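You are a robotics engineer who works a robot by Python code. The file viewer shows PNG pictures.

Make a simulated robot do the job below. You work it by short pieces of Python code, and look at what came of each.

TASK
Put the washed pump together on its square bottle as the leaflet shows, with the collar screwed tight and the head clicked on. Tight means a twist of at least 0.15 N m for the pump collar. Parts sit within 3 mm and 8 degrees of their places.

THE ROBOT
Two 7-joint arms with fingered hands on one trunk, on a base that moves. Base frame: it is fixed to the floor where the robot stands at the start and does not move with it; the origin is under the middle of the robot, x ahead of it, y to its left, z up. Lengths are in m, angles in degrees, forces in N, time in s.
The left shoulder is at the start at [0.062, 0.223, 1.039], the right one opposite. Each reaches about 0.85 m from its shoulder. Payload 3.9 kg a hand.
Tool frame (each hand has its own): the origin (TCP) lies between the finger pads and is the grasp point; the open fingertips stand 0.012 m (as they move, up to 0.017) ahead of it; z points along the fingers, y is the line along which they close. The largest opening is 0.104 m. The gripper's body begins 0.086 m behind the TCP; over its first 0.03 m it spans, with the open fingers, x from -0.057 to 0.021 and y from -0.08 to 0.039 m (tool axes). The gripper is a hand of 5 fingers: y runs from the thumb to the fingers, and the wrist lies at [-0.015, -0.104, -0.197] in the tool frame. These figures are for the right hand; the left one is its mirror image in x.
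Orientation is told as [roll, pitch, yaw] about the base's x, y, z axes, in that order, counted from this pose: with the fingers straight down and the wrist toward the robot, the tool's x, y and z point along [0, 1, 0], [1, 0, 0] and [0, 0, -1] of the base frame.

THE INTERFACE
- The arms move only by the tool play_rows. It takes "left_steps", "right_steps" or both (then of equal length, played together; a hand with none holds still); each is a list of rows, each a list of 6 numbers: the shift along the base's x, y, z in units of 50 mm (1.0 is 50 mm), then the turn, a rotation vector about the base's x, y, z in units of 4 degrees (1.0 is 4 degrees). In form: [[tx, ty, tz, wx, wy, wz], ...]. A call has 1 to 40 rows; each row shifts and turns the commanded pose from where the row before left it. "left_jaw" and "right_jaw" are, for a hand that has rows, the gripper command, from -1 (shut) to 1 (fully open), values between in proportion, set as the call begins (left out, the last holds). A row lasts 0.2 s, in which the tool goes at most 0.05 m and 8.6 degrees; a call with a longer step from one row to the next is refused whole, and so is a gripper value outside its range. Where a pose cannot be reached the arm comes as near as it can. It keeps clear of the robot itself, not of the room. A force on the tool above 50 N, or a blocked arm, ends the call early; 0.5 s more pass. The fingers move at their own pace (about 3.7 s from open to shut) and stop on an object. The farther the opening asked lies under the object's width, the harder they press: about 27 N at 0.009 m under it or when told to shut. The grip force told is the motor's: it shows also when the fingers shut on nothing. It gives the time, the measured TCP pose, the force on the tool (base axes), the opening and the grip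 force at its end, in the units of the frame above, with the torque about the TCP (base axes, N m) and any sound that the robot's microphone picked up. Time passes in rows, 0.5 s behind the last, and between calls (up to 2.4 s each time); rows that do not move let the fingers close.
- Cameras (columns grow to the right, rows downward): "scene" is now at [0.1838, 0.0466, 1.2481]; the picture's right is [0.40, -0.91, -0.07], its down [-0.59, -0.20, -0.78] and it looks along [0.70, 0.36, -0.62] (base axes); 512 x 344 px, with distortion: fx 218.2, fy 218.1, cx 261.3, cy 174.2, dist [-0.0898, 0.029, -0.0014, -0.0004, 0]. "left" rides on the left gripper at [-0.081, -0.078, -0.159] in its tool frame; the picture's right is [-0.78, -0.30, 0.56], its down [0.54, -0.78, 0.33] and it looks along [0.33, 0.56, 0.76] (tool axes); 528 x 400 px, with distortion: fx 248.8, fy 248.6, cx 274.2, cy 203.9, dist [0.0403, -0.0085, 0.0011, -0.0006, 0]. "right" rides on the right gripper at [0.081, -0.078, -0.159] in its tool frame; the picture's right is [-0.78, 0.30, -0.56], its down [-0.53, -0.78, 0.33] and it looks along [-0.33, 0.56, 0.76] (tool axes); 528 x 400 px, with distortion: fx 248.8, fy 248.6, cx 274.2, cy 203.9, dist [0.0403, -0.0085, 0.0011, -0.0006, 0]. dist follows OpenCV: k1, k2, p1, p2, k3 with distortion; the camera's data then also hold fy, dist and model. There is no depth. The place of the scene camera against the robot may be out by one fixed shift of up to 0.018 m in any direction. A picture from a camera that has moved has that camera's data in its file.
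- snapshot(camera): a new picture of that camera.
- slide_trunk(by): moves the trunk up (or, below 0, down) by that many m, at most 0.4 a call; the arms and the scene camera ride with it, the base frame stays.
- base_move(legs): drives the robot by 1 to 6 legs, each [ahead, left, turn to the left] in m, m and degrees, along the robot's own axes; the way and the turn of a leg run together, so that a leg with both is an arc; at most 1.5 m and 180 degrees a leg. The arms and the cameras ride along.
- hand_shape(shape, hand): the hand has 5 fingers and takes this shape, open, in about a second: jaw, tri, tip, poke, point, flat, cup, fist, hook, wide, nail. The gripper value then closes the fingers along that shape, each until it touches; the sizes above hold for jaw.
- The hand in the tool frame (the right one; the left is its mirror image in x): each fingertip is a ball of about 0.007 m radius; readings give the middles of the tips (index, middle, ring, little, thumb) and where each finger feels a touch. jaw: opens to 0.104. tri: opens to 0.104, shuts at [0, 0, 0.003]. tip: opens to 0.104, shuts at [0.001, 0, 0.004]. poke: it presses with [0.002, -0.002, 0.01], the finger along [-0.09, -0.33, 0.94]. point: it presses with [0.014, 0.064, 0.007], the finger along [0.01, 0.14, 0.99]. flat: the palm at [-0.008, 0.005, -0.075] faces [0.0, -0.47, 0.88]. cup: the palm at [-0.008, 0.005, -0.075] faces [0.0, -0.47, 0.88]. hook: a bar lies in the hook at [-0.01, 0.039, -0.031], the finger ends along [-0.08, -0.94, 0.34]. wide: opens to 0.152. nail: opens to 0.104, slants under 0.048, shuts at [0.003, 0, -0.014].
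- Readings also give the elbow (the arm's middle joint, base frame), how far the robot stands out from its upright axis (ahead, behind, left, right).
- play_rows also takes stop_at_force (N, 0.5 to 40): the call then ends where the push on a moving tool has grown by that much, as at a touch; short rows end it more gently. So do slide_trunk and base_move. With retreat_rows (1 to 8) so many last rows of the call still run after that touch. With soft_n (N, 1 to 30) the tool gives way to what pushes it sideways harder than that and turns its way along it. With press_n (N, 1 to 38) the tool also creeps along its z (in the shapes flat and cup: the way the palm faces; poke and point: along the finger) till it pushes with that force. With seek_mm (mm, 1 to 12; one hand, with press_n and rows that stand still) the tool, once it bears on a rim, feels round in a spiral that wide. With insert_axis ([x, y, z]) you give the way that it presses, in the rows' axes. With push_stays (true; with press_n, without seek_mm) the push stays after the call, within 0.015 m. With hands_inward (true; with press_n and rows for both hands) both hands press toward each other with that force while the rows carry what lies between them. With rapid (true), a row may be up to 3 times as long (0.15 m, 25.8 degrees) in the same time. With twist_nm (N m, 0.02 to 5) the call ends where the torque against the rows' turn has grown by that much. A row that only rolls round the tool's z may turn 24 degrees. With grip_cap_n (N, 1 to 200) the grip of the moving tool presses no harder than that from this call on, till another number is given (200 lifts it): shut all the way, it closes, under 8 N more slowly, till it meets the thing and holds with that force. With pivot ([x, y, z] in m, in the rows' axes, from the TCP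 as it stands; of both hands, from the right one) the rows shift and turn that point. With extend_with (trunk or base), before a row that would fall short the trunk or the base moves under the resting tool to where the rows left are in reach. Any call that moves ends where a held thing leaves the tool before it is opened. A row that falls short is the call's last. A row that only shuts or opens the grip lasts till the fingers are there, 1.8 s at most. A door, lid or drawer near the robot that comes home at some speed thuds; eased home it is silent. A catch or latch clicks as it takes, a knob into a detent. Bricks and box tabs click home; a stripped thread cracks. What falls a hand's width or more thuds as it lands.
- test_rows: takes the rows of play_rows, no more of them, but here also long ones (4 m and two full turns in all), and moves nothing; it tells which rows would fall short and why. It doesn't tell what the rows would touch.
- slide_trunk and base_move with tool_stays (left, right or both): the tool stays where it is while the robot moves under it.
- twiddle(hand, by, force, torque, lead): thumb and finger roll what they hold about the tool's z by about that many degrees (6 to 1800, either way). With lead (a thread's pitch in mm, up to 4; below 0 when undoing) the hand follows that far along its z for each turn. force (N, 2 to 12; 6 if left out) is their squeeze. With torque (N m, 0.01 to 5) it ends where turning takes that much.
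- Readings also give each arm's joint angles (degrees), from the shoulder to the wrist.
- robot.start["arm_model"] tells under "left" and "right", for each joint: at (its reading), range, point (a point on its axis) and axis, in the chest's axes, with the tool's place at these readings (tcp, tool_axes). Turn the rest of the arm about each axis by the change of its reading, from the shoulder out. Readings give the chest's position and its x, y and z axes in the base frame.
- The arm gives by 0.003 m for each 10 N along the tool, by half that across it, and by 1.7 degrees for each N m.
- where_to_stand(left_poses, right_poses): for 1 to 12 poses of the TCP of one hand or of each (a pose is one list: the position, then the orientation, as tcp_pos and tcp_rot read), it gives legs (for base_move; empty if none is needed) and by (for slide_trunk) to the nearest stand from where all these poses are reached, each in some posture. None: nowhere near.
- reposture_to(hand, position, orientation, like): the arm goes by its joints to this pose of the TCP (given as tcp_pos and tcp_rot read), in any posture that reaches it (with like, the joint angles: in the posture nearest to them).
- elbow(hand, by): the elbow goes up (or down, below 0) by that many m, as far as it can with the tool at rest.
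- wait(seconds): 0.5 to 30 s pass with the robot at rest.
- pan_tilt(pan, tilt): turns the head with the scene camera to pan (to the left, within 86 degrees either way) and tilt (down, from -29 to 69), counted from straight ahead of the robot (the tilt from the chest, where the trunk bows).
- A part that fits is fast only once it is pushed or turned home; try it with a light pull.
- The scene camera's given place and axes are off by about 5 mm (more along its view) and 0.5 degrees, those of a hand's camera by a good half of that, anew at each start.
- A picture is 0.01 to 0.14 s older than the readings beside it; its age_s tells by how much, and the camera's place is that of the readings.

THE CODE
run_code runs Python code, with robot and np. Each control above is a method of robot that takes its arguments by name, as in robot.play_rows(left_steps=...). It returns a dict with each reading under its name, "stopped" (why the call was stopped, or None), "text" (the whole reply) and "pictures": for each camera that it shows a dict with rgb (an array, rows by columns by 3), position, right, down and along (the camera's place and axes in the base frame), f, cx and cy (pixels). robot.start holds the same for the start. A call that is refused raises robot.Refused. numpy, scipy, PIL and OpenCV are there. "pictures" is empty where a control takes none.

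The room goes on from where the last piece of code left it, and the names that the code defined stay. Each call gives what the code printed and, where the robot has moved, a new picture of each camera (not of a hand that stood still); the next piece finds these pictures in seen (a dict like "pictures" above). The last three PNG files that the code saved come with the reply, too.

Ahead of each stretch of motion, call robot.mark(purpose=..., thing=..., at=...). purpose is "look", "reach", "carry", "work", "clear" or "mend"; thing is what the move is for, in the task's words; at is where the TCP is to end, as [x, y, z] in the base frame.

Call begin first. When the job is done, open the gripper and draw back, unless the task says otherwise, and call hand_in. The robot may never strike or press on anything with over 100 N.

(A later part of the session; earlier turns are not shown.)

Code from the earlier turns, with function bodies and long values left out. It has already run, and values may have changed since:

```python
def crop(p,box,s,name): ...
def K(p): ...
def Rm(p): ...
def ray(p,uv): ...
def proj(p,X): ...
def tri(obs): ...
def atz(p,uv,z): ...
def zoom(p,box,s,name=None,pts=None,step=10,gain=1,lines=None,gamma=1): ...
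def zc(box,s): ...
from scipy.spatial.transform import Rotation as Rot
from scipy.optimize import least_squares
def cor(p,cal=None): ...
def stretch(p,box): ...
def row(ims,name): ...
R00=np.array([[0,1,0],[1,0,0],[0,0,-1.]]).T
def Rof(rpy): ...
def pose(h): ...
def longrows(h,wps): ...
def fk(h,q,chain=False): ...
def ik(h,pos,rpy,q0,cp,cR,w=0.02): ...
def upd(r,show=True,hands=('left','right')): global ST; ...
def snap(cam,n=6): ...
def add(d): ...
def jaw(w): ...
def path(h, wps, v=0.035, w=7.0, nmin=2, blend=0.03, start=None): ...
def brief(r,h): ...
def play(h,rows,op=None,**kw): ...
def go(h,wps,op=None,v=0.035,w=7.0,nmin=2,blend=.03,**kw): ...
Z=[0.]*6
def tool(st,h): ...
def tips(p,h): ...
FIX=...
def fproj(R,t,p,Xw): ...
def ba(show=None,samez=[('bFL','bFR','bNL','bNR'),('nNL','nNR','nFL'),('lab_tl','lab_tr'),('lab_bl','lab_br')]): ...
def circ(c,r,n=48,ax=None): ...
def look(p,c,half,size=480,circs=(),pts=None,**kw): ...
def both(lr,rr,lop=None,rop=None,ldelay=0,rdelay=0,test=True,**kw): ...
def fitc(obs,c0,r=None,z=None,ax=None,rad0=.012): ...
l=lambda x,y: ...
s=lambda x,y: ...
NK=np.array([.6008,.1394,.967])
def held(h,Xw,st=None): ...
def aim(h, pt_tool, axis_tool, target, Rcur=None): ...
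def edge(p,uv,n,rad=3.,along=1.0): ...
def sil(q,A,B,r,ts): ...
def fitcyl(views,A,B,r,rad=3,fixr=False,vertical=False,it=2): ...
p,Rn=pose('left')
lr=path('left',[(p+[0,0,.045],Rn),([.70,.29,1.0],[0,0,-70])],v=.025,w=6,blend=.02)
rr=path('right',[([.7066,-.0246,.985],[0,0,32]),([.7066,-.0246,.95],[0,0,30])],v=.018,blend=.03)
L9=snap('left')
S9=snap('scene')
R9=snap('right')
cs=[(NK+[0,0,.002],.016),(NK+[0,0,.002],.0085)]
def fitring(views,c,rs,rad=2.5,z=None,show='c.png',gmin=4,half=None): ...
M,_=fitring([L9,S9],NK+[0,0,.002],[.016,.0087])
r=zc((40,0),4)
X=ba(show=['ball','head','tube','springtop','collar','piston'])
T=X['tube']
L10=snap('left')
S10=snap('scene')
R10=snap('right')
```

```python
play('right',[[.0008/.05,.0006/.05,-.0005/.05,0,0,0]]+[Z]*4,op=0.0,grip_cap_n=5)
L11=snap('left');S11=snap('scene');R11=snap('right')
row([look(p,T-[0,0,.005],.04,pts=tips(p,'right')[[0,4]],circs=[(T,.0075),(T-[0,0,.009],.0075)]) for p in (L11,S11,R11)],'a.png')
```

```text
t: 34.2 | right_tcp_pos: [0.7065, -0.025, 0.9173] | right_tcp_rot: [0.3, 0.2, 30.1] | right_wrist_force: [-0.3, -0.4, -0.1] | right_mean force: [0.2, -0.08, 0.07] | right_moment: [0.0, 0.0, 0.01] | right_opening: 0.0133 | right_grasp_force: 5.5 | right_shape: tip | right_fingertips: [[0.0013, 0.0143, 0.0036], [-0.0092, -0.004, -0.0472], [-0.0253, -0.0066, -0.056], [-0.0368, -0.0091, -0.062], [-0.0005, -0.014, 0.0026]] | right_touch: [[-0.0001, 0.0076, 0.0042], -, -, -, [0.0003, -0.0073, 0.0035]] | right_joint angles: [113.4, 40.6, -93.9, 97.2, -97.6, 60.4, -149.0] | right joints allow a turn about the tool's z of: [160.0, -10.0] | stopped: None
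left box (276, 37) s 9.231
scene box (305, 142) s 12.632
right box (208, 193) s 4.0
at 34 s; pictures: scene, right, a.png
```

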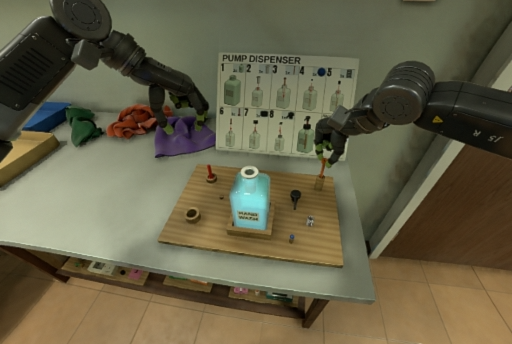

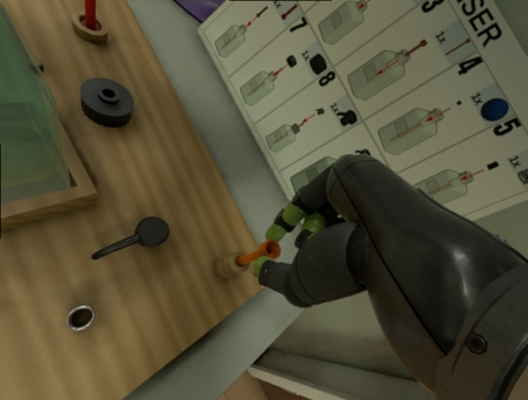

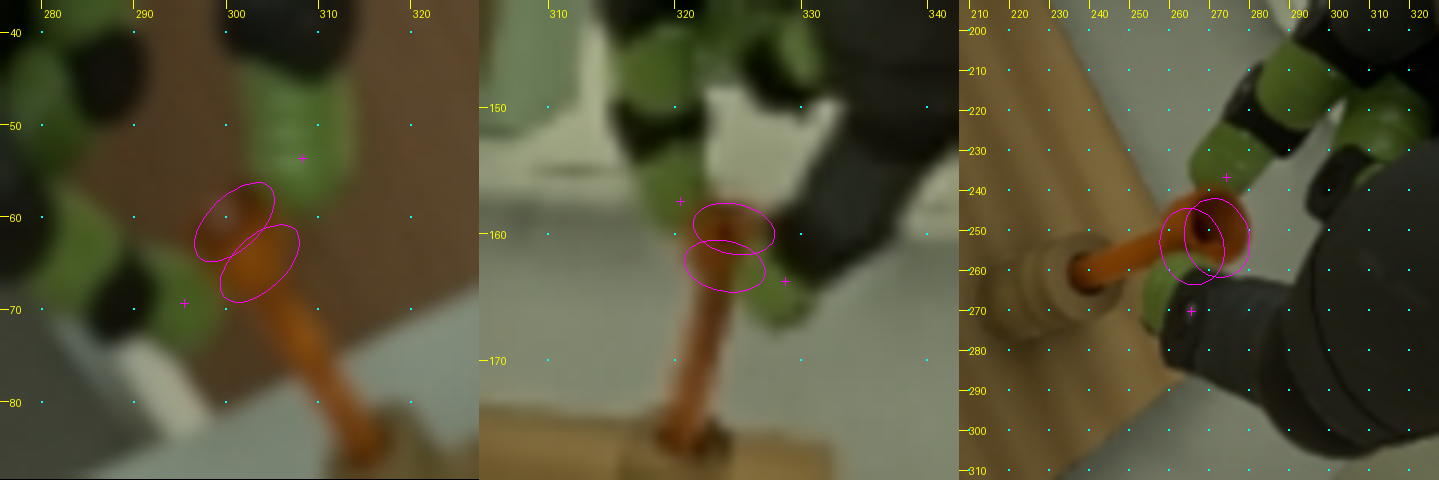

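```python
EST={'right':[np.array([.7069,-.0249,.9158]),Rof([.2,.15,30])],'left':[np.array([.6998,.2899,1.0005]),Rof([0,-.3,-70])]}
def pose(h): return EST[h][0].copy(),EST[h][1]
def track(h,rows,r,reset=False):
    mp,mR=np.array(r[h+'_tcp_pos']),Rof(r[h+'_tcp_rot']);p,R=pose(h)
    for a in rows: p=p+np.array(a[:3])*.05;R=Rot.from_rotvec(np.array(a[3:])*4,degrees=True)*R
    if reset or r['stopped'] or np.linalg.norm(mp-p)>.004: EST[h]=[mp,mR]
    else: EST[h]=[p+.3*(mp-p),Rot.from_rotvec(.3*(mR*R.inv()).as_rotvec())*R]
    print('  est',h,EST[h][0],EST[h][1].as_euler('xyz',degrees=True).round(1))
def play(h,rows,op=None,**kw):
    a={h+'_steps':rows}
    if op is not None:a[h+'_jaw']=jaw(op)
    r=upd(robot.play_rows(**a,**kw),False);brief(r,h);track(h,rows,r,'press_n' in kw or 'soft_n' in kw);return r
def both(lr,rr,lop=None,rop=None,ldelay=0,rdelay=0,test=True,**kw):
    lr=[Z]*ldelay+lr;rr=[Z]*rdelay+rr;n=max(len(lr),len(rr));lr=lr+[Z]*(n-len(lr));rr=rr+[Z]*(n-len(rr))
    a=dict(left_steps=lr,right_steps=rr)
    if test:
        t=robot.test_rows(**a)['text']
        if 'every row is in reach' not in t: print(t); raise Exception('short')
    if lop is not None:a['left_jaw']=jaw(lop)
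    if rop is not None:a['right_jaw']=jaw(rop)
    r=upd(robot.play_rows(**a,**kw),False);brief(r,'both');track('left',lr,r);track('right',rr,r);return r
def etool(h): return EST[h][0].copy(),EST[h][1].as_matrix()@R00
def held(h,Xw):
    t,R=etool(h);return R.T@(np.array(Xw)-t)
def snap3(): return snap('left'),snap('scene'),snap('right')
robot.mark(purpose='carry',thing='dip tube',at=[.5995,.1396,1.084])
p,Rn=pose('right')
rows=path('right',[(p+[0,0,.10],Rn),([.665,.04,1.092],[0,0,30]),([.5995,.1396,1.084],[0,0,30])],v=.02,blend=.035)
print(robot.test_rows(right_steps=rows)['text'][:200])
play('right',rows)
L12,S12,R12=snap3()
t,R=etool('right')
row([look(p,M+[0,0,.05],.07,circs=[(M,.0163),(t-[0,0,.1],.0035)]) for p in (L12,S12,R12)],'a.png')
```

```text
every row is in reach
right fingertips at the last pose, as now bent (base frame): [[0.611, 0.148, 1.08], [0.6, 0.13, 1.131], [0.606, 0.115, 1.14], [0.61, 0.103, 1.146], [0.587, 0.133, 1.081]]
t: 39.2 | right_tcp_pos: [0.6002, 0.1378, 1.0843] | right_tcp_rot: [0.3, 0.2, 30.1] | right_wrist_force: [0.3, 0.1, -1.1] | right_moment: [0.01, 0.0, 0.01] | right_opening: 0.0134 | right_grasp_force: 5.4 | right_shape: tip | right_fingertips: [[-0.0002, 0.0137, 0.0042], [-0.0096, -0.0033, -0.0568], [-0.0249, -0.0052, -0.0644], [-0.0369, -0.0061, -0.0694], [0.0011, -0.0118, 0.0018]] | right_touch: [[0.0003, 0.0095, 0.0041], -, -, -, [0.0012, -0.0058, 0.0029]] | right_joint angles: [133.3, 18.1, -85.6, 93.8, -85.5, 77.3, -129.2] | right joints allow a turn about the tool's z of: [100.0, -30.0] | stopped: None
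  est right [0.5997 0.1391 1.0841] [ 0.1  0.1 30. ]
left box (288, -61) s 2.791
scene box (199, 101) s 4.898
right box (150, 179) s 2.892
at 39 s; pictures: scene, right, a.png
```

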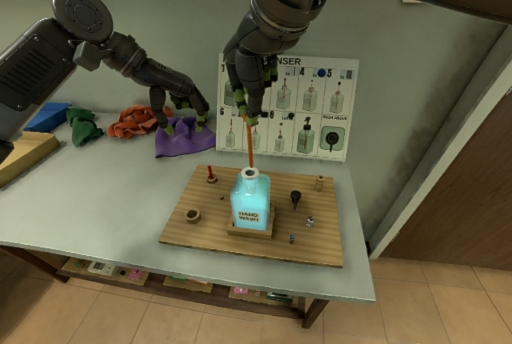

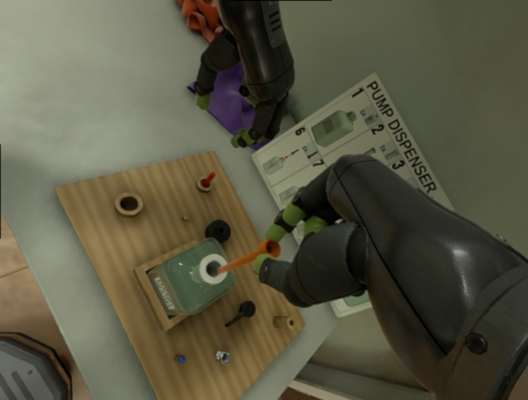

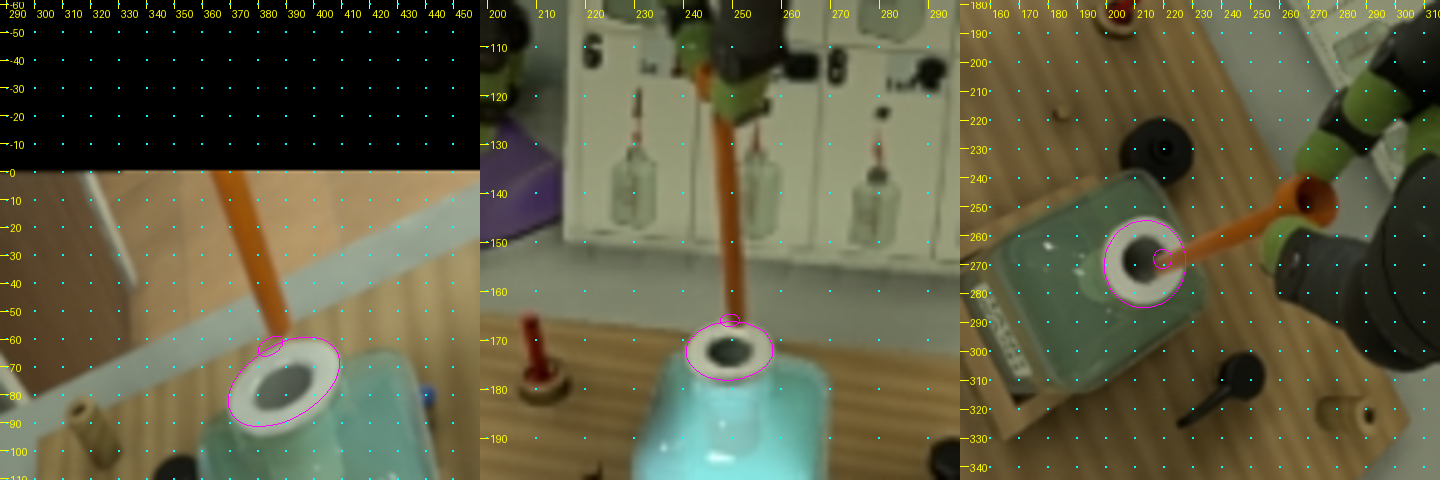

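```python
def anchor(p,c=None,rs=(.0163,.0084)):
    c=M if c is None else c
    c2,_=fitring([p],c,rs,z=c[2],show=None);q=dict(p);q['position']=np.array(p['position'])+(c-c2);return q
La,Sa,Ra=anchor(L12),anchor(S12),anchor(R12)
A,B,rr=fitcyl([(La,.55,.9),(Sa,.25,.9),(Ra,.25,.8)],t+[0.001,0.001,-.004],t+[-.003,-.002,-.098],.0037,rad=4)
```

```text
ring [0.5994 0.1421 0.9695] [0.017  0.0083] 64 0.15
ring [0.5984 0.1396 0.9695] [0.0165 0.0083] 64 0.2
ring [0.5997 0.1411 0.9695] [0.0164 0.0087] 63 0.15
cyl [0.601  0.138  1.0801] [0.596  0.1358 0.9861] 0.0031 n 48 med res 0.09
at 39 s; pictures: c.png
```

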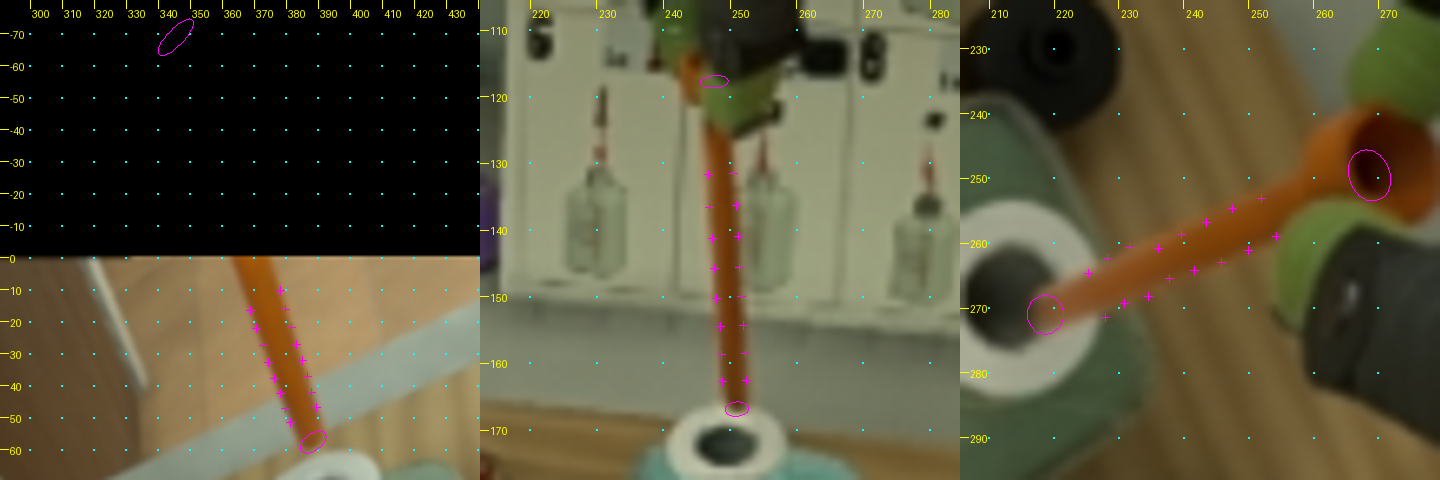

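```python
tb=held('right',B);tt=held('right',A)
p,Rn=aim('right',tb,tb-tt,M+[0,0,.003]);print(p,Rn.as_euler('xyz',degrees=True))
robot.mark(purpose='carry',thing='dip tube',at=[float(p[0]),float(p[1]),.984])
go('right',[(p,Rn),([p[0],p[1],.984],Rn)],v=.005,w=1.5,blend=.003,stop_at_force=2)
L13,S13,R13=snap3()
row([look(p,M+[0,0,-.01],.07,circs=[(M,.0163)]) for p in (L13,S13,R13)],'a.png')
```

```text
[0.598  0.1406 1.0706] [-0.2673 -3.1844 30.0396]
t: 44.3 | right_tcp_pos: [0.5978, 0.1394, 0.9843] | right_tcp_rot: [-0.6, -3.1, 30.0] | right_wrist_force: [0.8, -0.5, -0.1] | right_moment: [-0.02, 0.02, -0.01] | right_opening: 0.0143 | right_grasp_force: 5.0 | right_shape: tip | right_fingertips: [[0.0011, 0.013, 0.0043], [-0.0096, -0.0033, -0.0568], [-0.0249, -0.0052, -0.0644], [-0.0369, -0.0061, -0.0694], [-0.0001, -0.0123, 0.0021]] | right_touch: [[-0.0002, 0.008, 0.003], -, -, -, [0.0009, -0.0074, 0.0035]] | right_joint angles: [126.5, 20.8, -93.0, 108.0, -100.5, 68.3, -116.3] | right joints allow a turn about the tool's z of: [120.0, -40.0] | stopped: None
  est right [0.5979 0.1403 0.9841] [-0.4 -3.2 30. ]
left box (316, 9) s 3.243
scene box (205, 131) s 5.455
right box (158, 159) s 2.474
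at 44 s; pictures: scene, right, a.png
```

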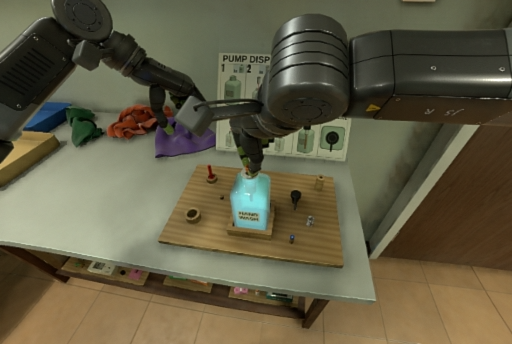

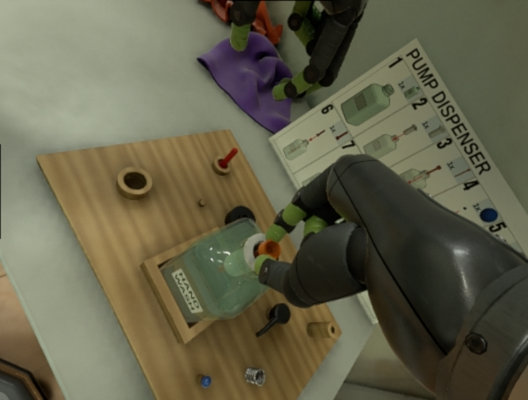

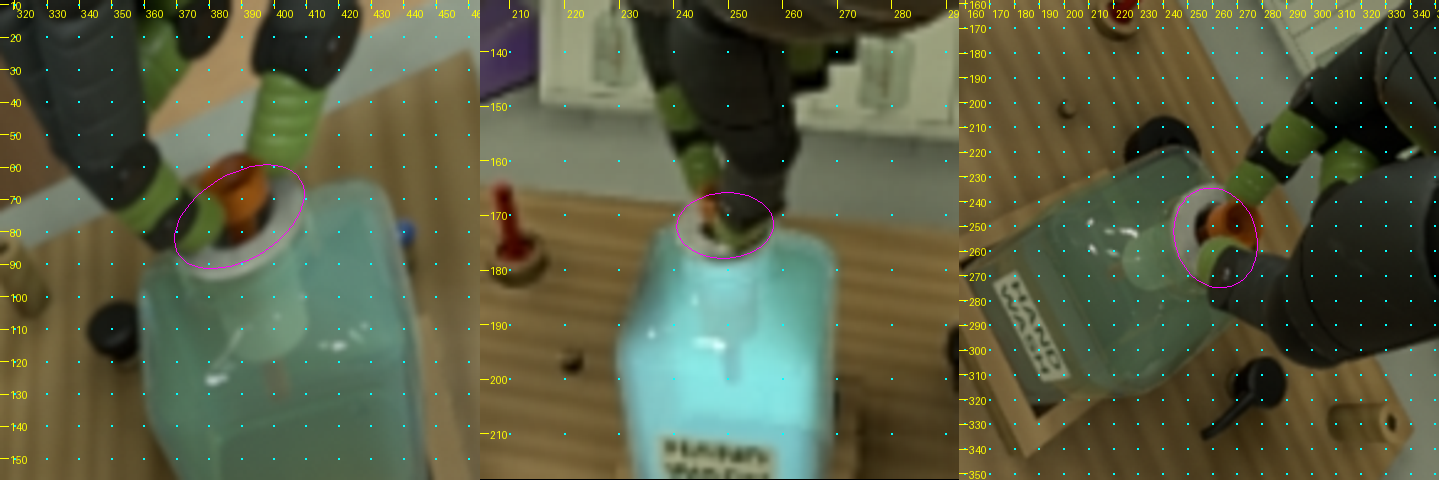

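```python
La=dict(L13);La['position']=np.array(L13['position'])+[0,-.0025,0]
La,Ra=anchor(La),anchor(R13)
t,R=etool('right');c=t+R@tt;print(c)
cs=[(M,.0163),(M,.0086),(c+[0,0,.004],.0075),(c-[0,0,.005],.0075)]
row([look(p,M+[0,0,.006],.022,size=700,circs=cs,gamma=.7) for p in (La,Ra)],'a.png')
row([look(p,M+[0,0,.006],.022,size=700,gamma=.7) for p in (La,Ra)],'b.png')
```

```text
ring [0.5994 0.1424 0.9695] [0.0152 0.0054] 63 0.42
ring [0.5998 0.1408 0.9695] [0.0168 0.0085] 60 0.39
[0.5994 0.1393 0.9801]
left box (364, 50) s 14.583
right box (233, 218) s 10.938
left box (364, 50) s 14.583
right box (233, 218) s 10.938
at 44 s; pictures: a.png, b.png
```

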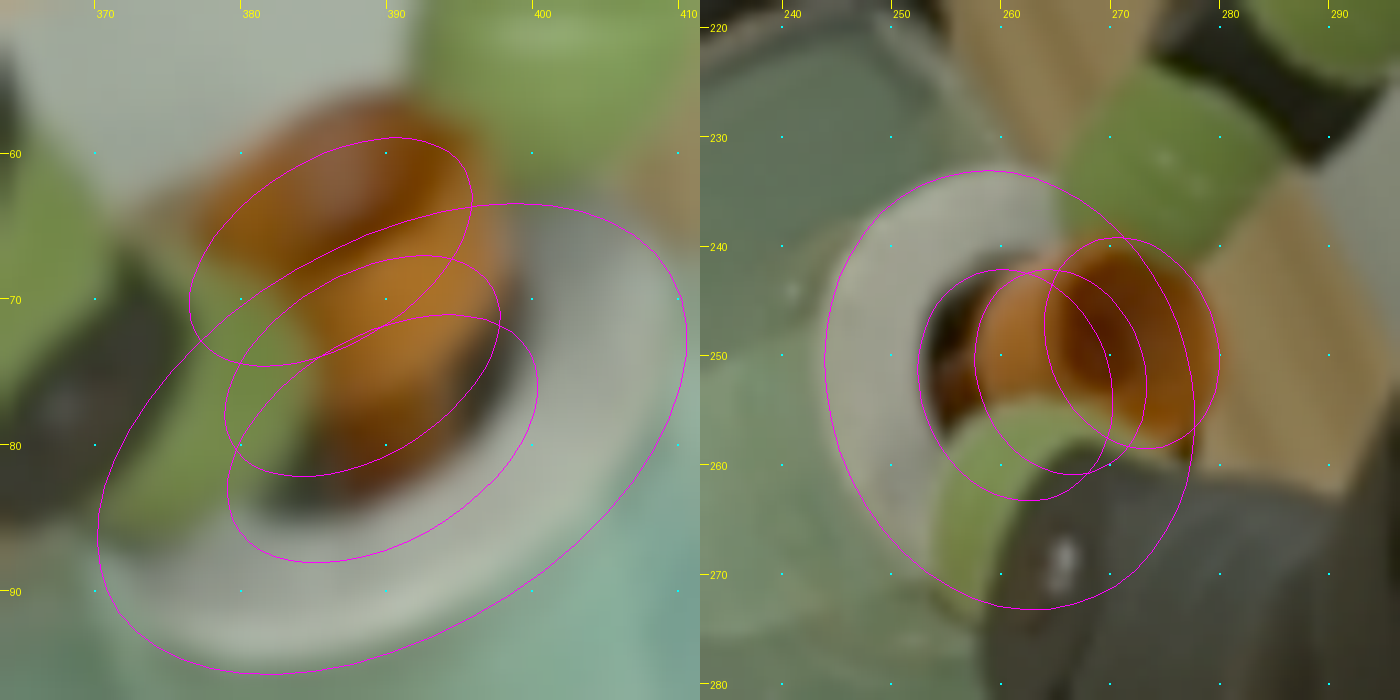

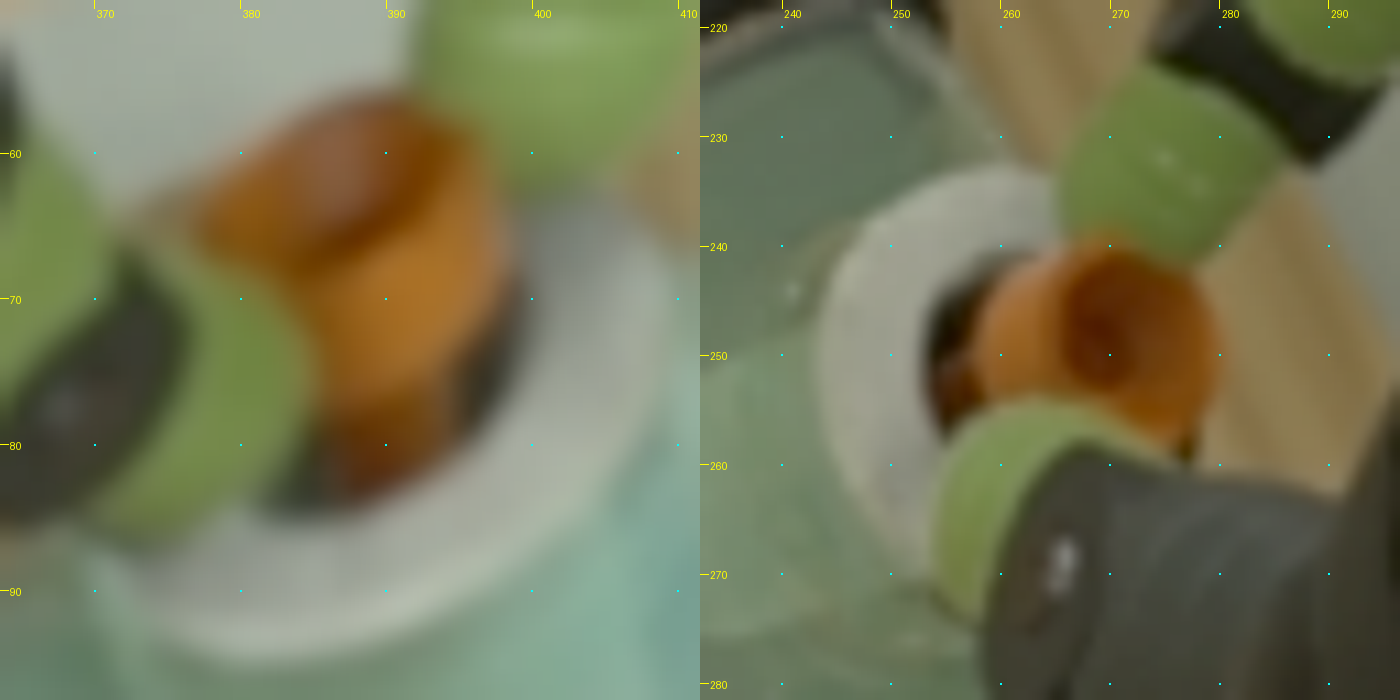

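```python
p,Rn=pose('right')
go('right',[(p+[.0004,0,-.0045],Rn)],v=.003,stop_at_force=1.5)
robot.mark(purpose='clear',thing='dip tube',at=[.598,.14,1.02])
play('right',[Z]*2,op=.026)
L14,S14,R14=snap3()
row([look(p,M+[0,0,-.03],.075) for p in (L14,S14)]+[look(R14,M,.035)],'a.png')
```

```text
t: 45.9 | right_tcp_pos: [0.5972, 0.1402, 0.981] | right_tcp_rot: [-0.6, -3.1, 30.0] | right_wrist_force: [0.0, 0.3, 0.8] | right_moment: [0.0, -0.03, 0.01] | right_opening: 0.0146 | right_grasp_force: 4.7 | right_shape: tip | right_fingertips: [[0.0011, 0.013, 0.0043], [-0.0096, -0.0033, -0.0568], [-0.0249, -0.0052, -0.0644], [-0.0369, -0.0061, -0.0694], [-0.0001, -0.0123, 0.0021]] | right_touch: [[0.0007, 0.0089, 0.0053], -, -, -, [0.0005, -0.0064, 0.0016]] | right_joint angles: [126.2, 20.8, -93.2, 108.4, -101.0, 68.1, -115.9] | right joints allow a turn about the tool's z of: [130.0, -40.0] | stopped in row 4 (right hand): the force on the tool changed by as much as was asked; the commanded pose now lies on the row's line, as far along as the tool got | stopped: stopped in row 4 (right hand): the force on the tool changed by as much as was asked; the commanded pose now lies on the row's line, as far along as the tool got
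  est right [0.5972 0.1402 0.981 ] [-0.6 -3.1 30. ]
t: 47.7 | right_tcp_pos: [0.5975, 0.141, 0.9813] | right_tcp_rot: [-0.6, -3.1, 30.0] | right_wrist_force: [-0.3, 0.2, 0.0] | right_mean force: [-0.05, -0.07, 0.19] | right_moment: [-0.01, -0.02, 0.0] | right_opening: 0.0284 | right_grasp_force: 0.1 | right_shape: tip | right_fingertips: [[-0.0004, 0.0199, 0.0038], [-0.0079, -0.0047, -0.05], [-0.0251, -0.0055, -0.0572], [-0.0373, -0.0068, -0.0632], [-0.0012, -0.0207, 0.0016]] | right_joint angles: [126.2, 20.6, -93.2, 108.3, -101.0, 68.2, -115.8] | right joints allow a turn about the tool's z of: [130.0, -40.0] | stopped: None
  est right [0.5973 0.1404 0.9811] [-0.6 -3.1 30. ]
left box (319, 22) s 3.2
scene box (204, 137) s 5.217
right box (214, 204) s 4.706
at 48 s; pictures: scene, right, a.png
```

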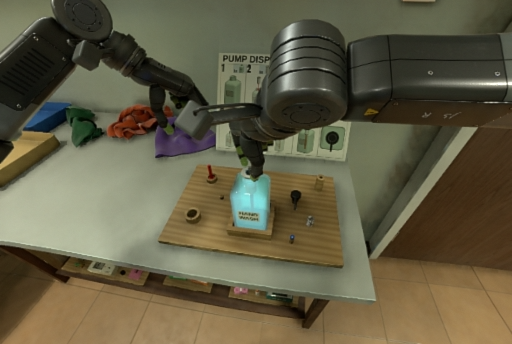

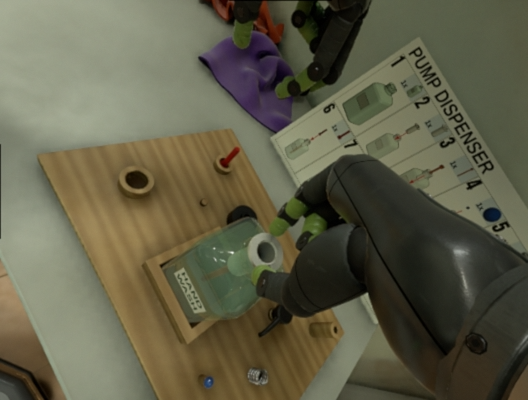

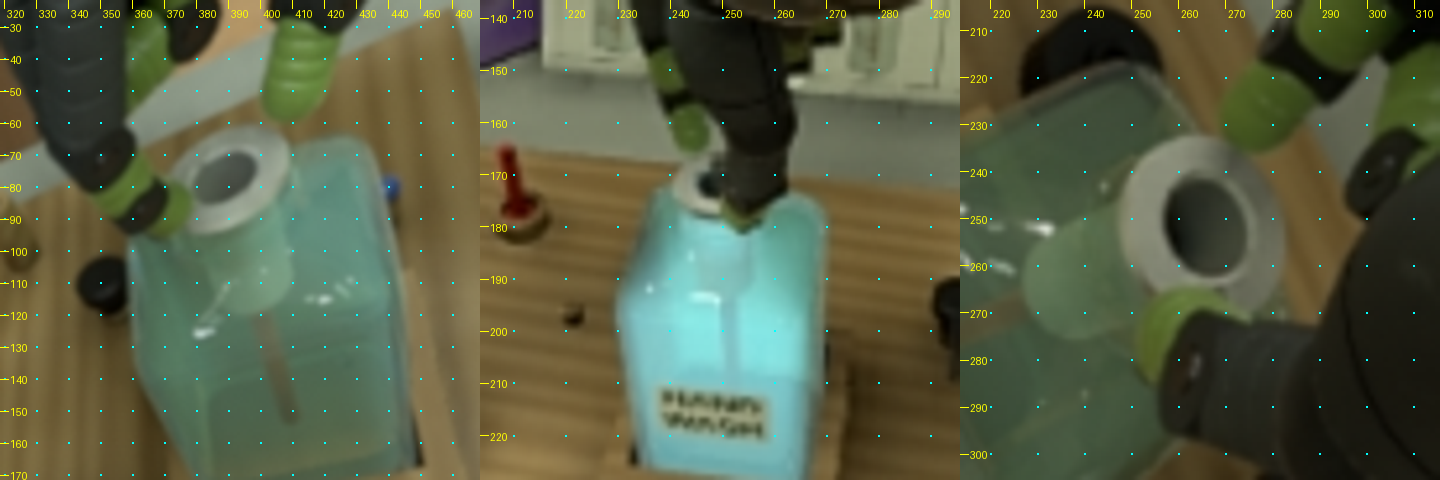

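```python
o,d=ray(cor(L14),(409,152.5));print('tube tip',o+d*((.142-o[1])/d[1]))
Bl=X['ball']
robot.mark(purpose='reach',thing='ball',at=[float(Bl[0]),float(Bl[1]),.841])
p,Rn=pose('right')
rows=path('right',[(p+[0,0,.035],Rn),([Bl[0],Bl[1]-.004,1.0],[0,0,12]),(Bl+[0,0,.024],[0,0,10])],v=.022,w=5,blend=.025)
print(robot.test_rows(right_steps=rows)['text'][:100])
play('right',rows,op=.022)
L15,S15,R15=snap3()
row([look(p,Bl+[0,0,.005],.035,size=640,pts=np.vstack([tips(p,'right')[[0,4]],Bl])) for p in (S15,R15)],'a.png')
row([look(p,M+[0,0,-.06],.08,size=640,pts=[M-[0,0,.133],M-[0,0,.09],M-[0,0,.048]]) for p in (L15,S15)],'b.png')
```

```text
tube tip [0.6009 0.142  0.8337]
every row is in reach
right fingertips at the last pose, as now bent (base frame): [[0.568, 0.056, 0
t: 51.1 | right_tcp_pos: [0.5487, 0.0523, 0.8594] | right_tcp_rot: [0.3, 0.0, 10.0] | right_wrist_force: [-0.5, -0.8, -0.3] | right_moment: [-0.01, -0.01, -0.03] | right_opening: 0.0238 | right_grasp_force: 0.0 | right_shape: tip | right_fingertips: [[0.0004, 0.0181, 0.0048], [-0.0079, -0.004, -0.0467], [-0.0243, -0.0071, -0.0552], [-0.0364, -0.0091, -0.0616], [-0.0004, -0.0196, 0.0023]] | right_joint angles: [120.2, 29.0, -105.5, 130.0, -118.6, 76.2, -82.4] | right joints allow a turn about the tool's z of: [300.0, -60.0] | stopped: None
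  est right [0.5483 0.0518 0.8607] [ 0.1  0.  10. ]
scene box (272, 216) s 16.842
right box (210, 206) s 6.4
left box (324, 41) s 4.267
scene box (203, 146) s 6.809
at 51 s; pictures: scene, right, a.png, b.png
```

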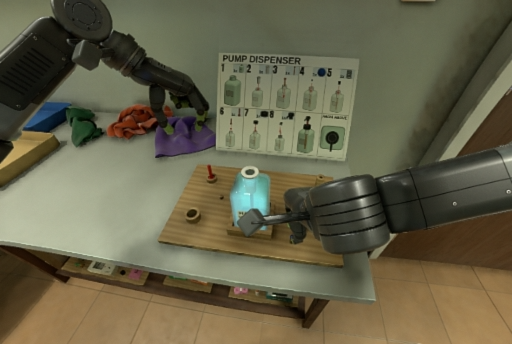

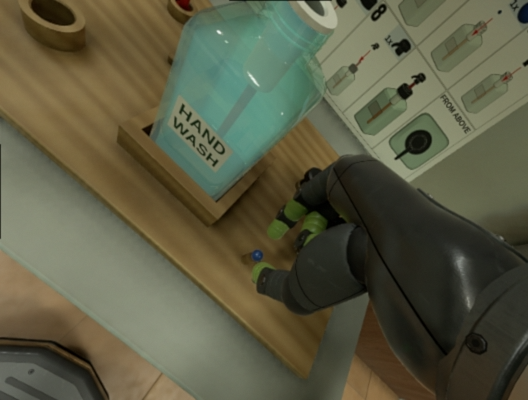

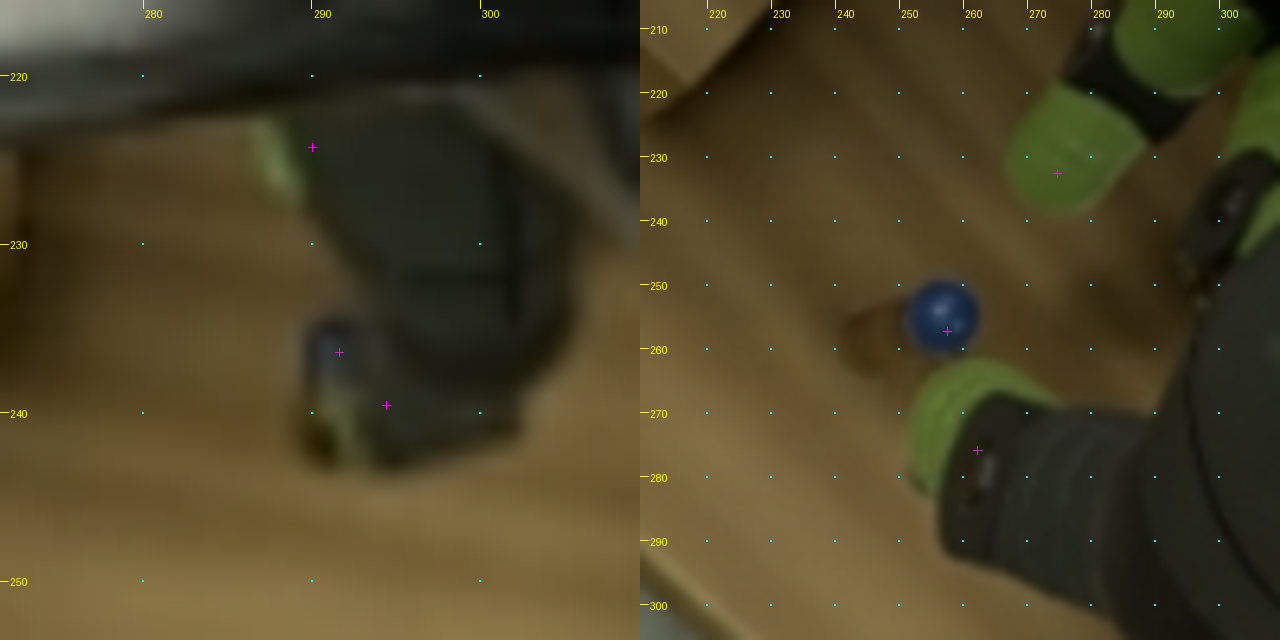

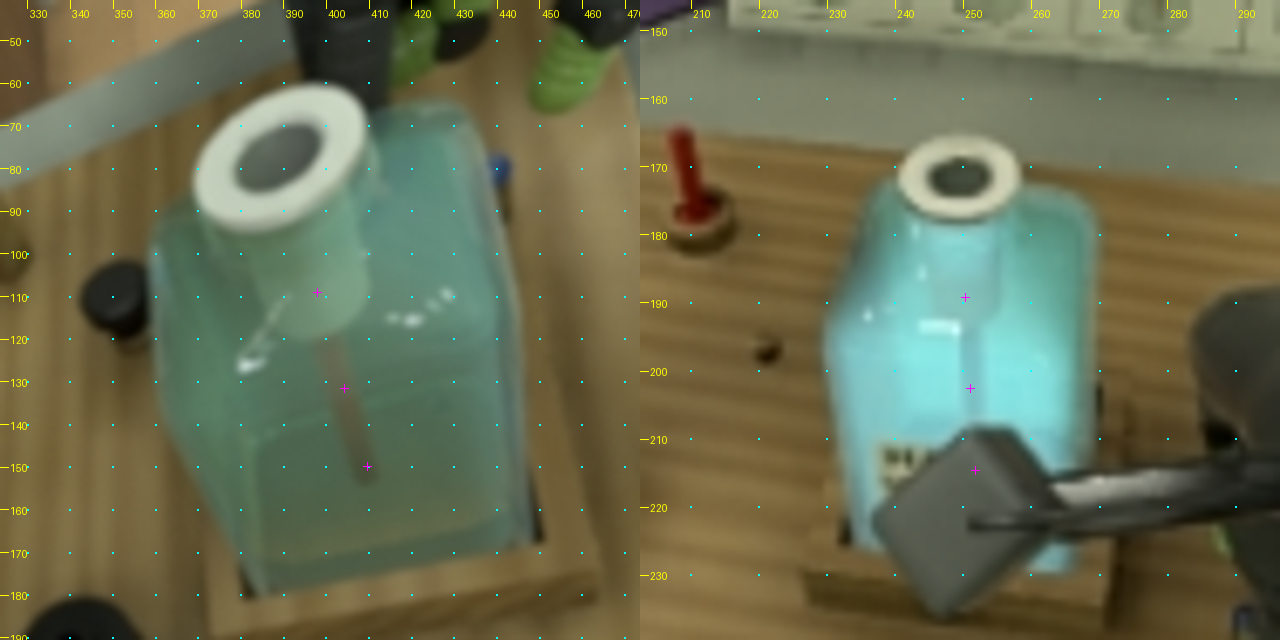

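```python
def tproj(p,h,x):
    t,R=tool(p['st'],h);return proj(cor(p),t+np.atleast_2d(x)@R.T)
def tray(p,h,uv,zt):
    t,R=tool(p['st'],h);o,d=ray(cor(p),uv);o=R.T@(o-t);d=R.T@d;return o+d*(zt-o[2])/d[2]
print(tproj(R15,'right',[.0003,.0005,.0037]),tproj(R13,'right',[.0003,.0005,.0037]),tproj(R11,'right',[.0003,.0005,.0037]))
pc=tray(R13,'right',(268.6,249.8),.0037);print('pinch centre',pc)
t,R=etool('right');bt=tray(R15,'right',(256.6,255.0),t[2]-Bl[2]);print(bt,t+R@bt)
pcen=np.array([.0005,.0005,.0036])
tgt=t+R@(bt-pcen);print(tgt)
go('right',[(tgt,[0,0,10])],v=.008)
L16,S16,R16=snap3()
print(tproj(R16,'right',pcen))
row([look(p,Bl,.03,size=480,pts=np.vstack([tips(p,'right')[[0,4]]])) for p in (L16,S16,R16)],'a.png')
```

```text
[[269.0018 251.301 ]] [[268.6666 251.2964]] [[270.0113 252.6945]]
pinch centre [0.0008 0.0016 0.0037]
[0.0002 0.0013 0.0234] [0.5495 0.0522 0.8373]
[0.5491 0.0516 0.8409]
t: 52.4 | right_tcp_pos: [0.5506, 0.0515, 0.84] | right_tcp_rot: [0.3, 0.0, 10.0] | right_wrist_force: [-0.5, -0.4, 0.2] | right_moment: [-0.01, -0.03, 0.01] | right_opening: 0.0238 | right_grasp_force: 0.2 | right_shape: tip | right_fingertips: [[0.0004, 0.0181, 0.0048], [-0.0079, -0.004, -0.0467], [-0.0243, -0.0071, -0.0552], [-0.0364, -0.0091, -0.0616], [-0.0004, -0.0196, 0.0023]] | right_joint angles: [117.9, 28.8, -107.2, 129.9, -122.1, 75.7, -81.4] | right joints allow a turn about the tool's z of: [300.0, -60.0] | stopped: None
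  est right [0.5496 0.0516 0.8406] [ 0.1  0.  10. ]
[[268.4969 250.5861]]
left box (418, 60) s 12.0
scene box (275, 220) s 15.0
right box (222, 208) s 5.333
at 52 s; pictures: scene, right, a.png
```

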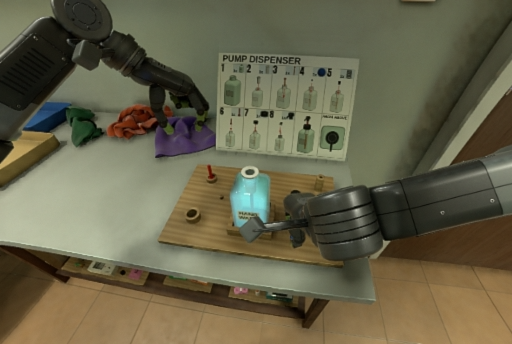

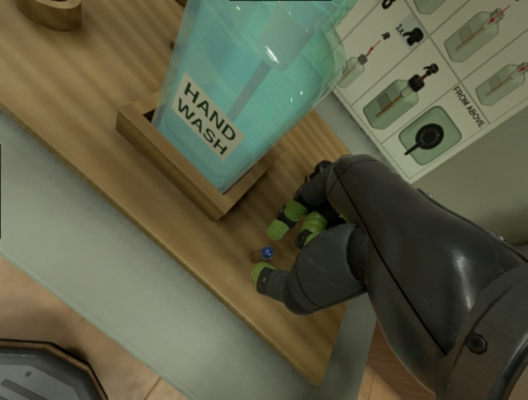

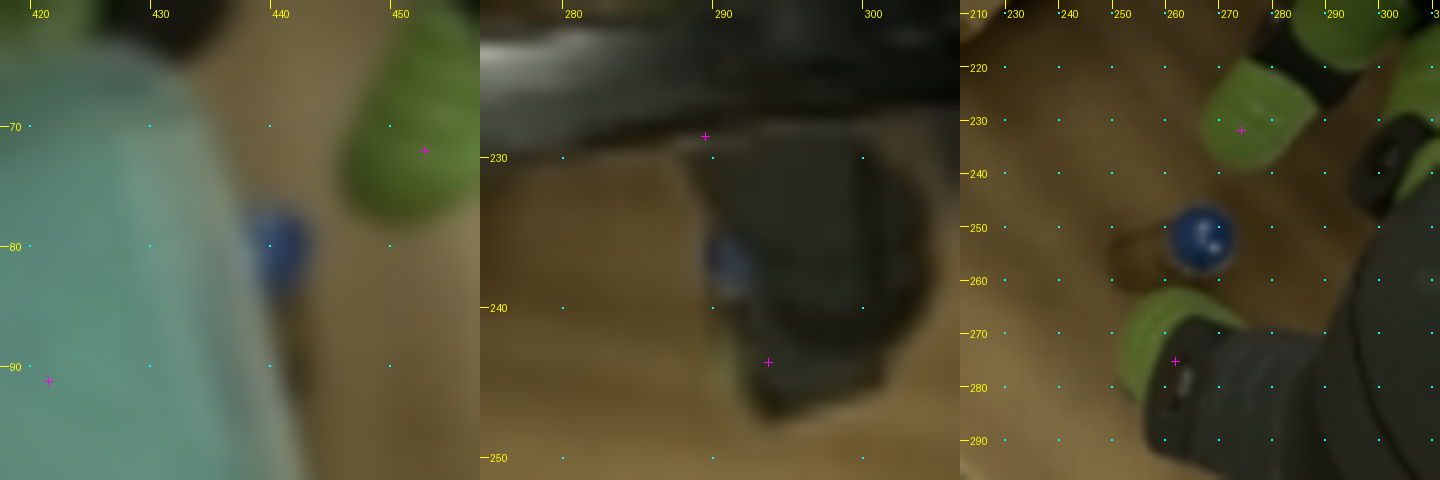

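```python
play('right',[[-.0004/.05,.0004/.05,-.0003/.05,0,0,0]]+[Z]*4,op=0.0,grip_cap_n=3)
L17,S17,R17=snap3()
row([look(p,Bl,.03,size=480,pts=np.vstack([tips(p,'right')[[0,4]]])) for p in (L17,R17)],'a.png')
```

```text
t: 54.3 | right_tcp_pos: [0.5482, 0.052, 0.8408] | right_tcp_rot: [0.3, 0.0, 10.0] | right_wrist_force: [0.0, 1.1, 0.8] | right_mean force: [-0.06, -0.11, 0.49] | right_moment: [-0.03, -0.02, -0.01] | right_opening: 0.0041 | right_grasp_force: 3.0 | right_shape: tip | right_fingertips: [[0.0007, 0.0101, 0.0052], [-0.0073, -0.004, -0.0514], [-0.0254, -0.0065, -0.0603], [-0.036, -0.0075, -0.0667], [-0.0001, -0.0118, 0.0029]] | right_touch: [[0.0009, 0.0042, 0.0038], -, -, -, [0.0005, -0.0059, 0.0036]] | right_joint angles: [117.8, 28.6, -107.3, 130.1, -122.3, 75.8, -81.1] | right joints allow a turn about the tool's z of: [300.0, -60.0] | stopped: None
  est right [0.5489 0.052  0.8405] [ 0.2  0.  10. ]
left box (418, 60) s 12.0
right box (224, 206) s 5.333
at 54 s; pictures: scene, right, a.png
```

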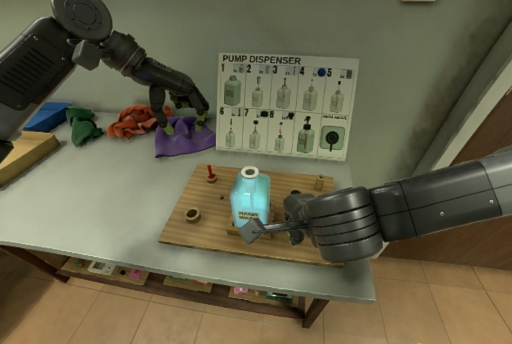

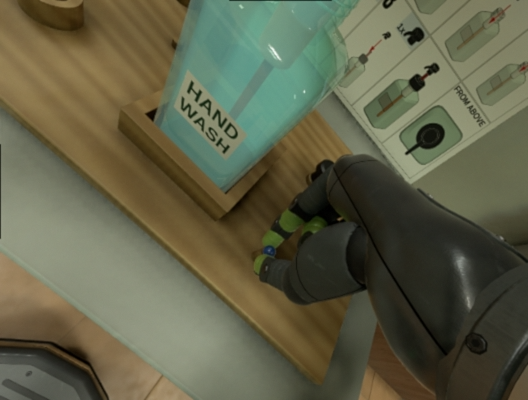

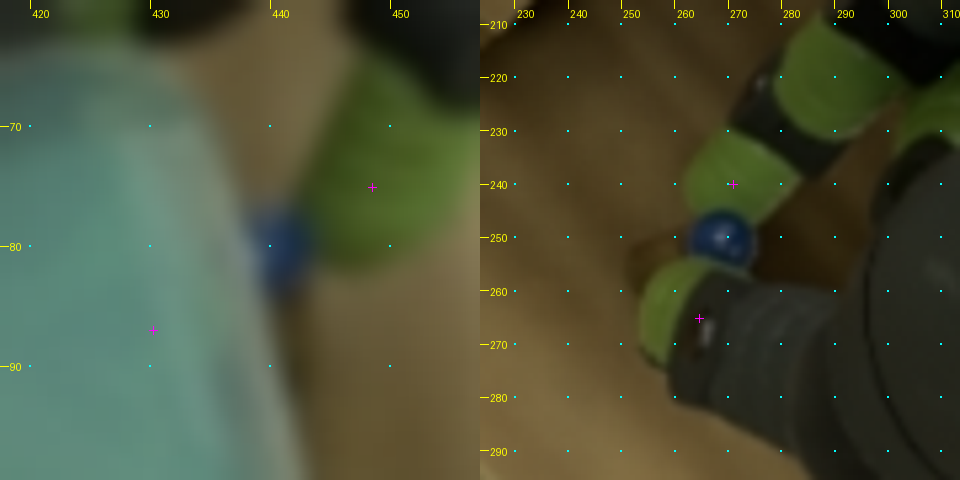

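```python
robot.mark(purpose='carry',thing='ball',at=[.5994,.1396,.984])
p,Rn=pose('right')
go('right',[(p+[0,0,.16],[0,0,14]),([.5992,.1400,1.012],[0,0,30]),([.5992,.1400,.985],[0,0,30])],v=.018,w=4,blend=.03)
L18,S18,R18=snap3()
t,R=etool('right');c=t+R@[.0005,.0003,.0037]
row([look(p,M+[0,0,.006],.025,size=700,circs=[(M,.0163),(M,.0085)],pts=[c],gamma=.7) for p in (L18,R18)],'a.png')
```

```text
t: 58.5 | right_tcp_pos: [0.6004, 0.1404, 0.9839] | right_tcp_rot: [0.0, -0.3, 30.3] | right_wrist_force: [0.2, -0.3, 0.2] | right_moment: [-0.01, 0.02, 0.0] | right_opening: 0.0036 | right_grasp_force: 2.8 | right_shape: tip | right_fingertips: [[0.0007, 0.0101, 0.0052], [-0.0073, -0.004, -0.0514], [-0.0254, -0.0065, -0.0603], [-0.036, -0.0075, -0.0667], [-0.0001, -0.0129, 0.0033]] | right_touch: [[0.0005, 0.0042, 0.0034], -, -, -, [-0.0002, -0.0056, 0.0029]] | right_joint angles: [126.3, 20.0, -92.6, 105.2, -97.0, 69.2, -119.4] | right joints allow a turn about the tool's z of: [120.0, -30.0] | stopped: None
  est right [0.5996 0.1401 0.9847] [ 0.  -0.1 30.1]
left box (360, 43) s 12.963
right box (228, 215) s 9.459
at 58 s; pictures: scene, right, a.png
```

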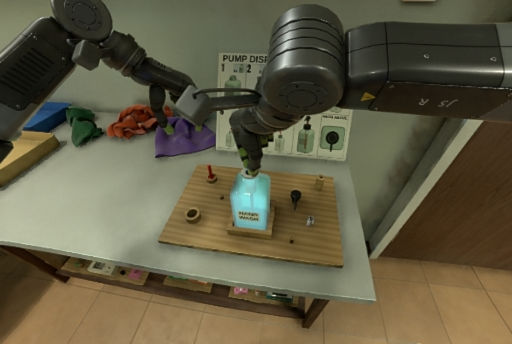

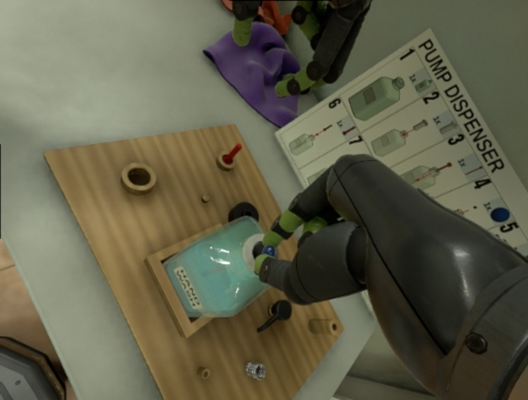

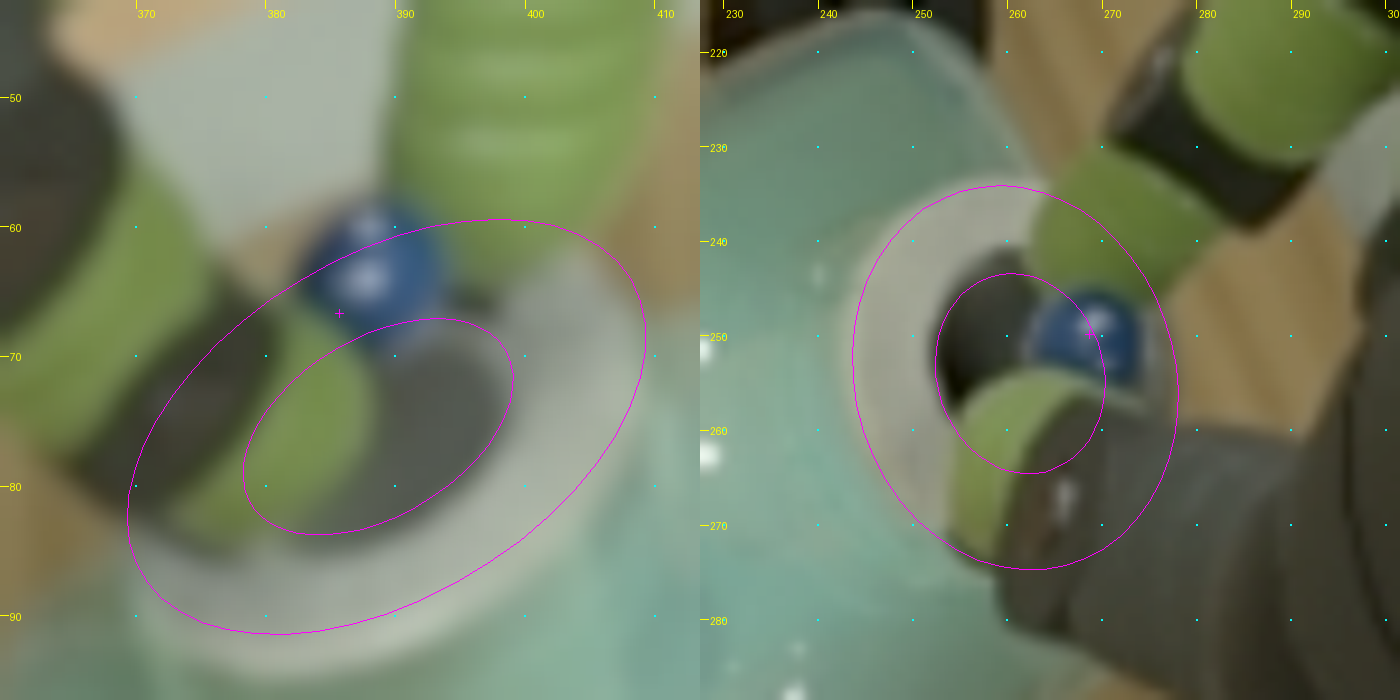

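```python
def shifted(p,d):
    q=dict(p);q['position']=np.array(p['position'])+d;return q
La=shifted(L18,[0,-.0025,0]);Ra=anchor(R18)
bw,res=tri([(cor(La),(388.3,63.3)),(cor(Ra),(268.7,251.0))]);print(bw,res,bw-M)
```

```text
ring [0.599  0.1404 0.9695] [0.0167 0.0083] 55 0.47
[0.5971 0.1399 0.9845] [array([0.1, 0. ]), array([ 0.1, -0. ])] [-0.0023  0.0003  0.015 ]
at 58 s; pictures: none, as the robot has not moved
```

```python
p,Rn=pose('right')
go('right',[(p+[.0015,.0004,-.0045],Rn)],v=.003,stop_at_force=1.5)
L19,S19,R19=snap3()
row([look(p,M+[0,0,.006],.025,size=600,gamma=.7) for p in (L19,R19)],'a.png')
robot.mark(purpose='clear',thing='ball',at=[.60,.14,1.02])
play('right',[Z]*2,op=.026)
L20,S20,R20=snap3()
row([look(p,M+[0,0,.0],.04,size=600,gamma=.7) for p in (L20,R20)],'b.png')
```

```text
t: 59.9 | right_tcp_pos: [0.6001, 0.1405, 0.9804] | right_tcp_rot: [0.1, -0.3, 30.3] | right_wrist_force: [-0.1, 0.4, 1.8] | right_moment: [0.02, 0.04, -0.01] | right_opening: 0.0036 | right_grasp_force: 3.5 | right_shape: tip | right_fingertips: [[0.0009, 0.0081, 0.0044], [-0.0073, -0.004, -0.0514], [-0.0254, -0.0065, -0.0603], [-0.036, -0.0075, -0.0667], [-0.0001, -0.0129, 0.0033]] | right_touch: [[0.001, 0.0047, 0.0057], -, -, -, [0.0001, -0.0068, 0.0033]] | right_joint angles: [126.0, 20.0, -92.8, 105.1, -97.3, 68.9, -119.4] | right joints allow a turn about the tool's z of: [120.0, -30.0] | stopped in row 4 (right hand): the force on the tool changed by as much as was asked; the commanded pose now lies on the row's line, as far along as the tool got | stopped: stopped in row 4 (right hand): the force on the tool changed by as much as was asked; the commanded pose now lies on the row's line, as far along as the tool got
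  est right [0.6001 0.1405 0.9804] [ 0.1 -0.3 30.3]
left box (359, 43) s 11.111
right box (229, 216) s 8.108
t: 61.5 | right_tcp_pos: [0.6, 0.1406, 0.9802] | right_tcp_rot: [0.0, -0.3, 30.3] | right_wrist_force: [0.2, 0.2, 0.2] | right_mean force: [-0.21, 0.1, 0.43] | right_moment: [0.03, 0.0, -0.06] | right_opening: 0.0264 | right_grasp_force: 0.0 | right_shape: tip | right_fingertips: [[0.0005, 0.02, 0.0046], [-0.0083, -0.0035, -0.0481], [-0.0254, -0.007, -0.0568], [-0.0362, -0.0079, -0.0622], [-0.0008, -0.0204, 0.0024]] | right_joint angles: [126.0, 19.9, -92.8, 105.2, -97.3, 68.9, -119.4] | right joints allow a turn about the tool's z of: [120.0, -30.0] | stopped: None
  est right [0.6001 0.1405 0.9803] [ 0.1 -0.3 30.3]
left box (345, 32) s 6.977
right box (203, 195) s 5.085
at 62 s; pictures: scene, right, a.png, b.png
```

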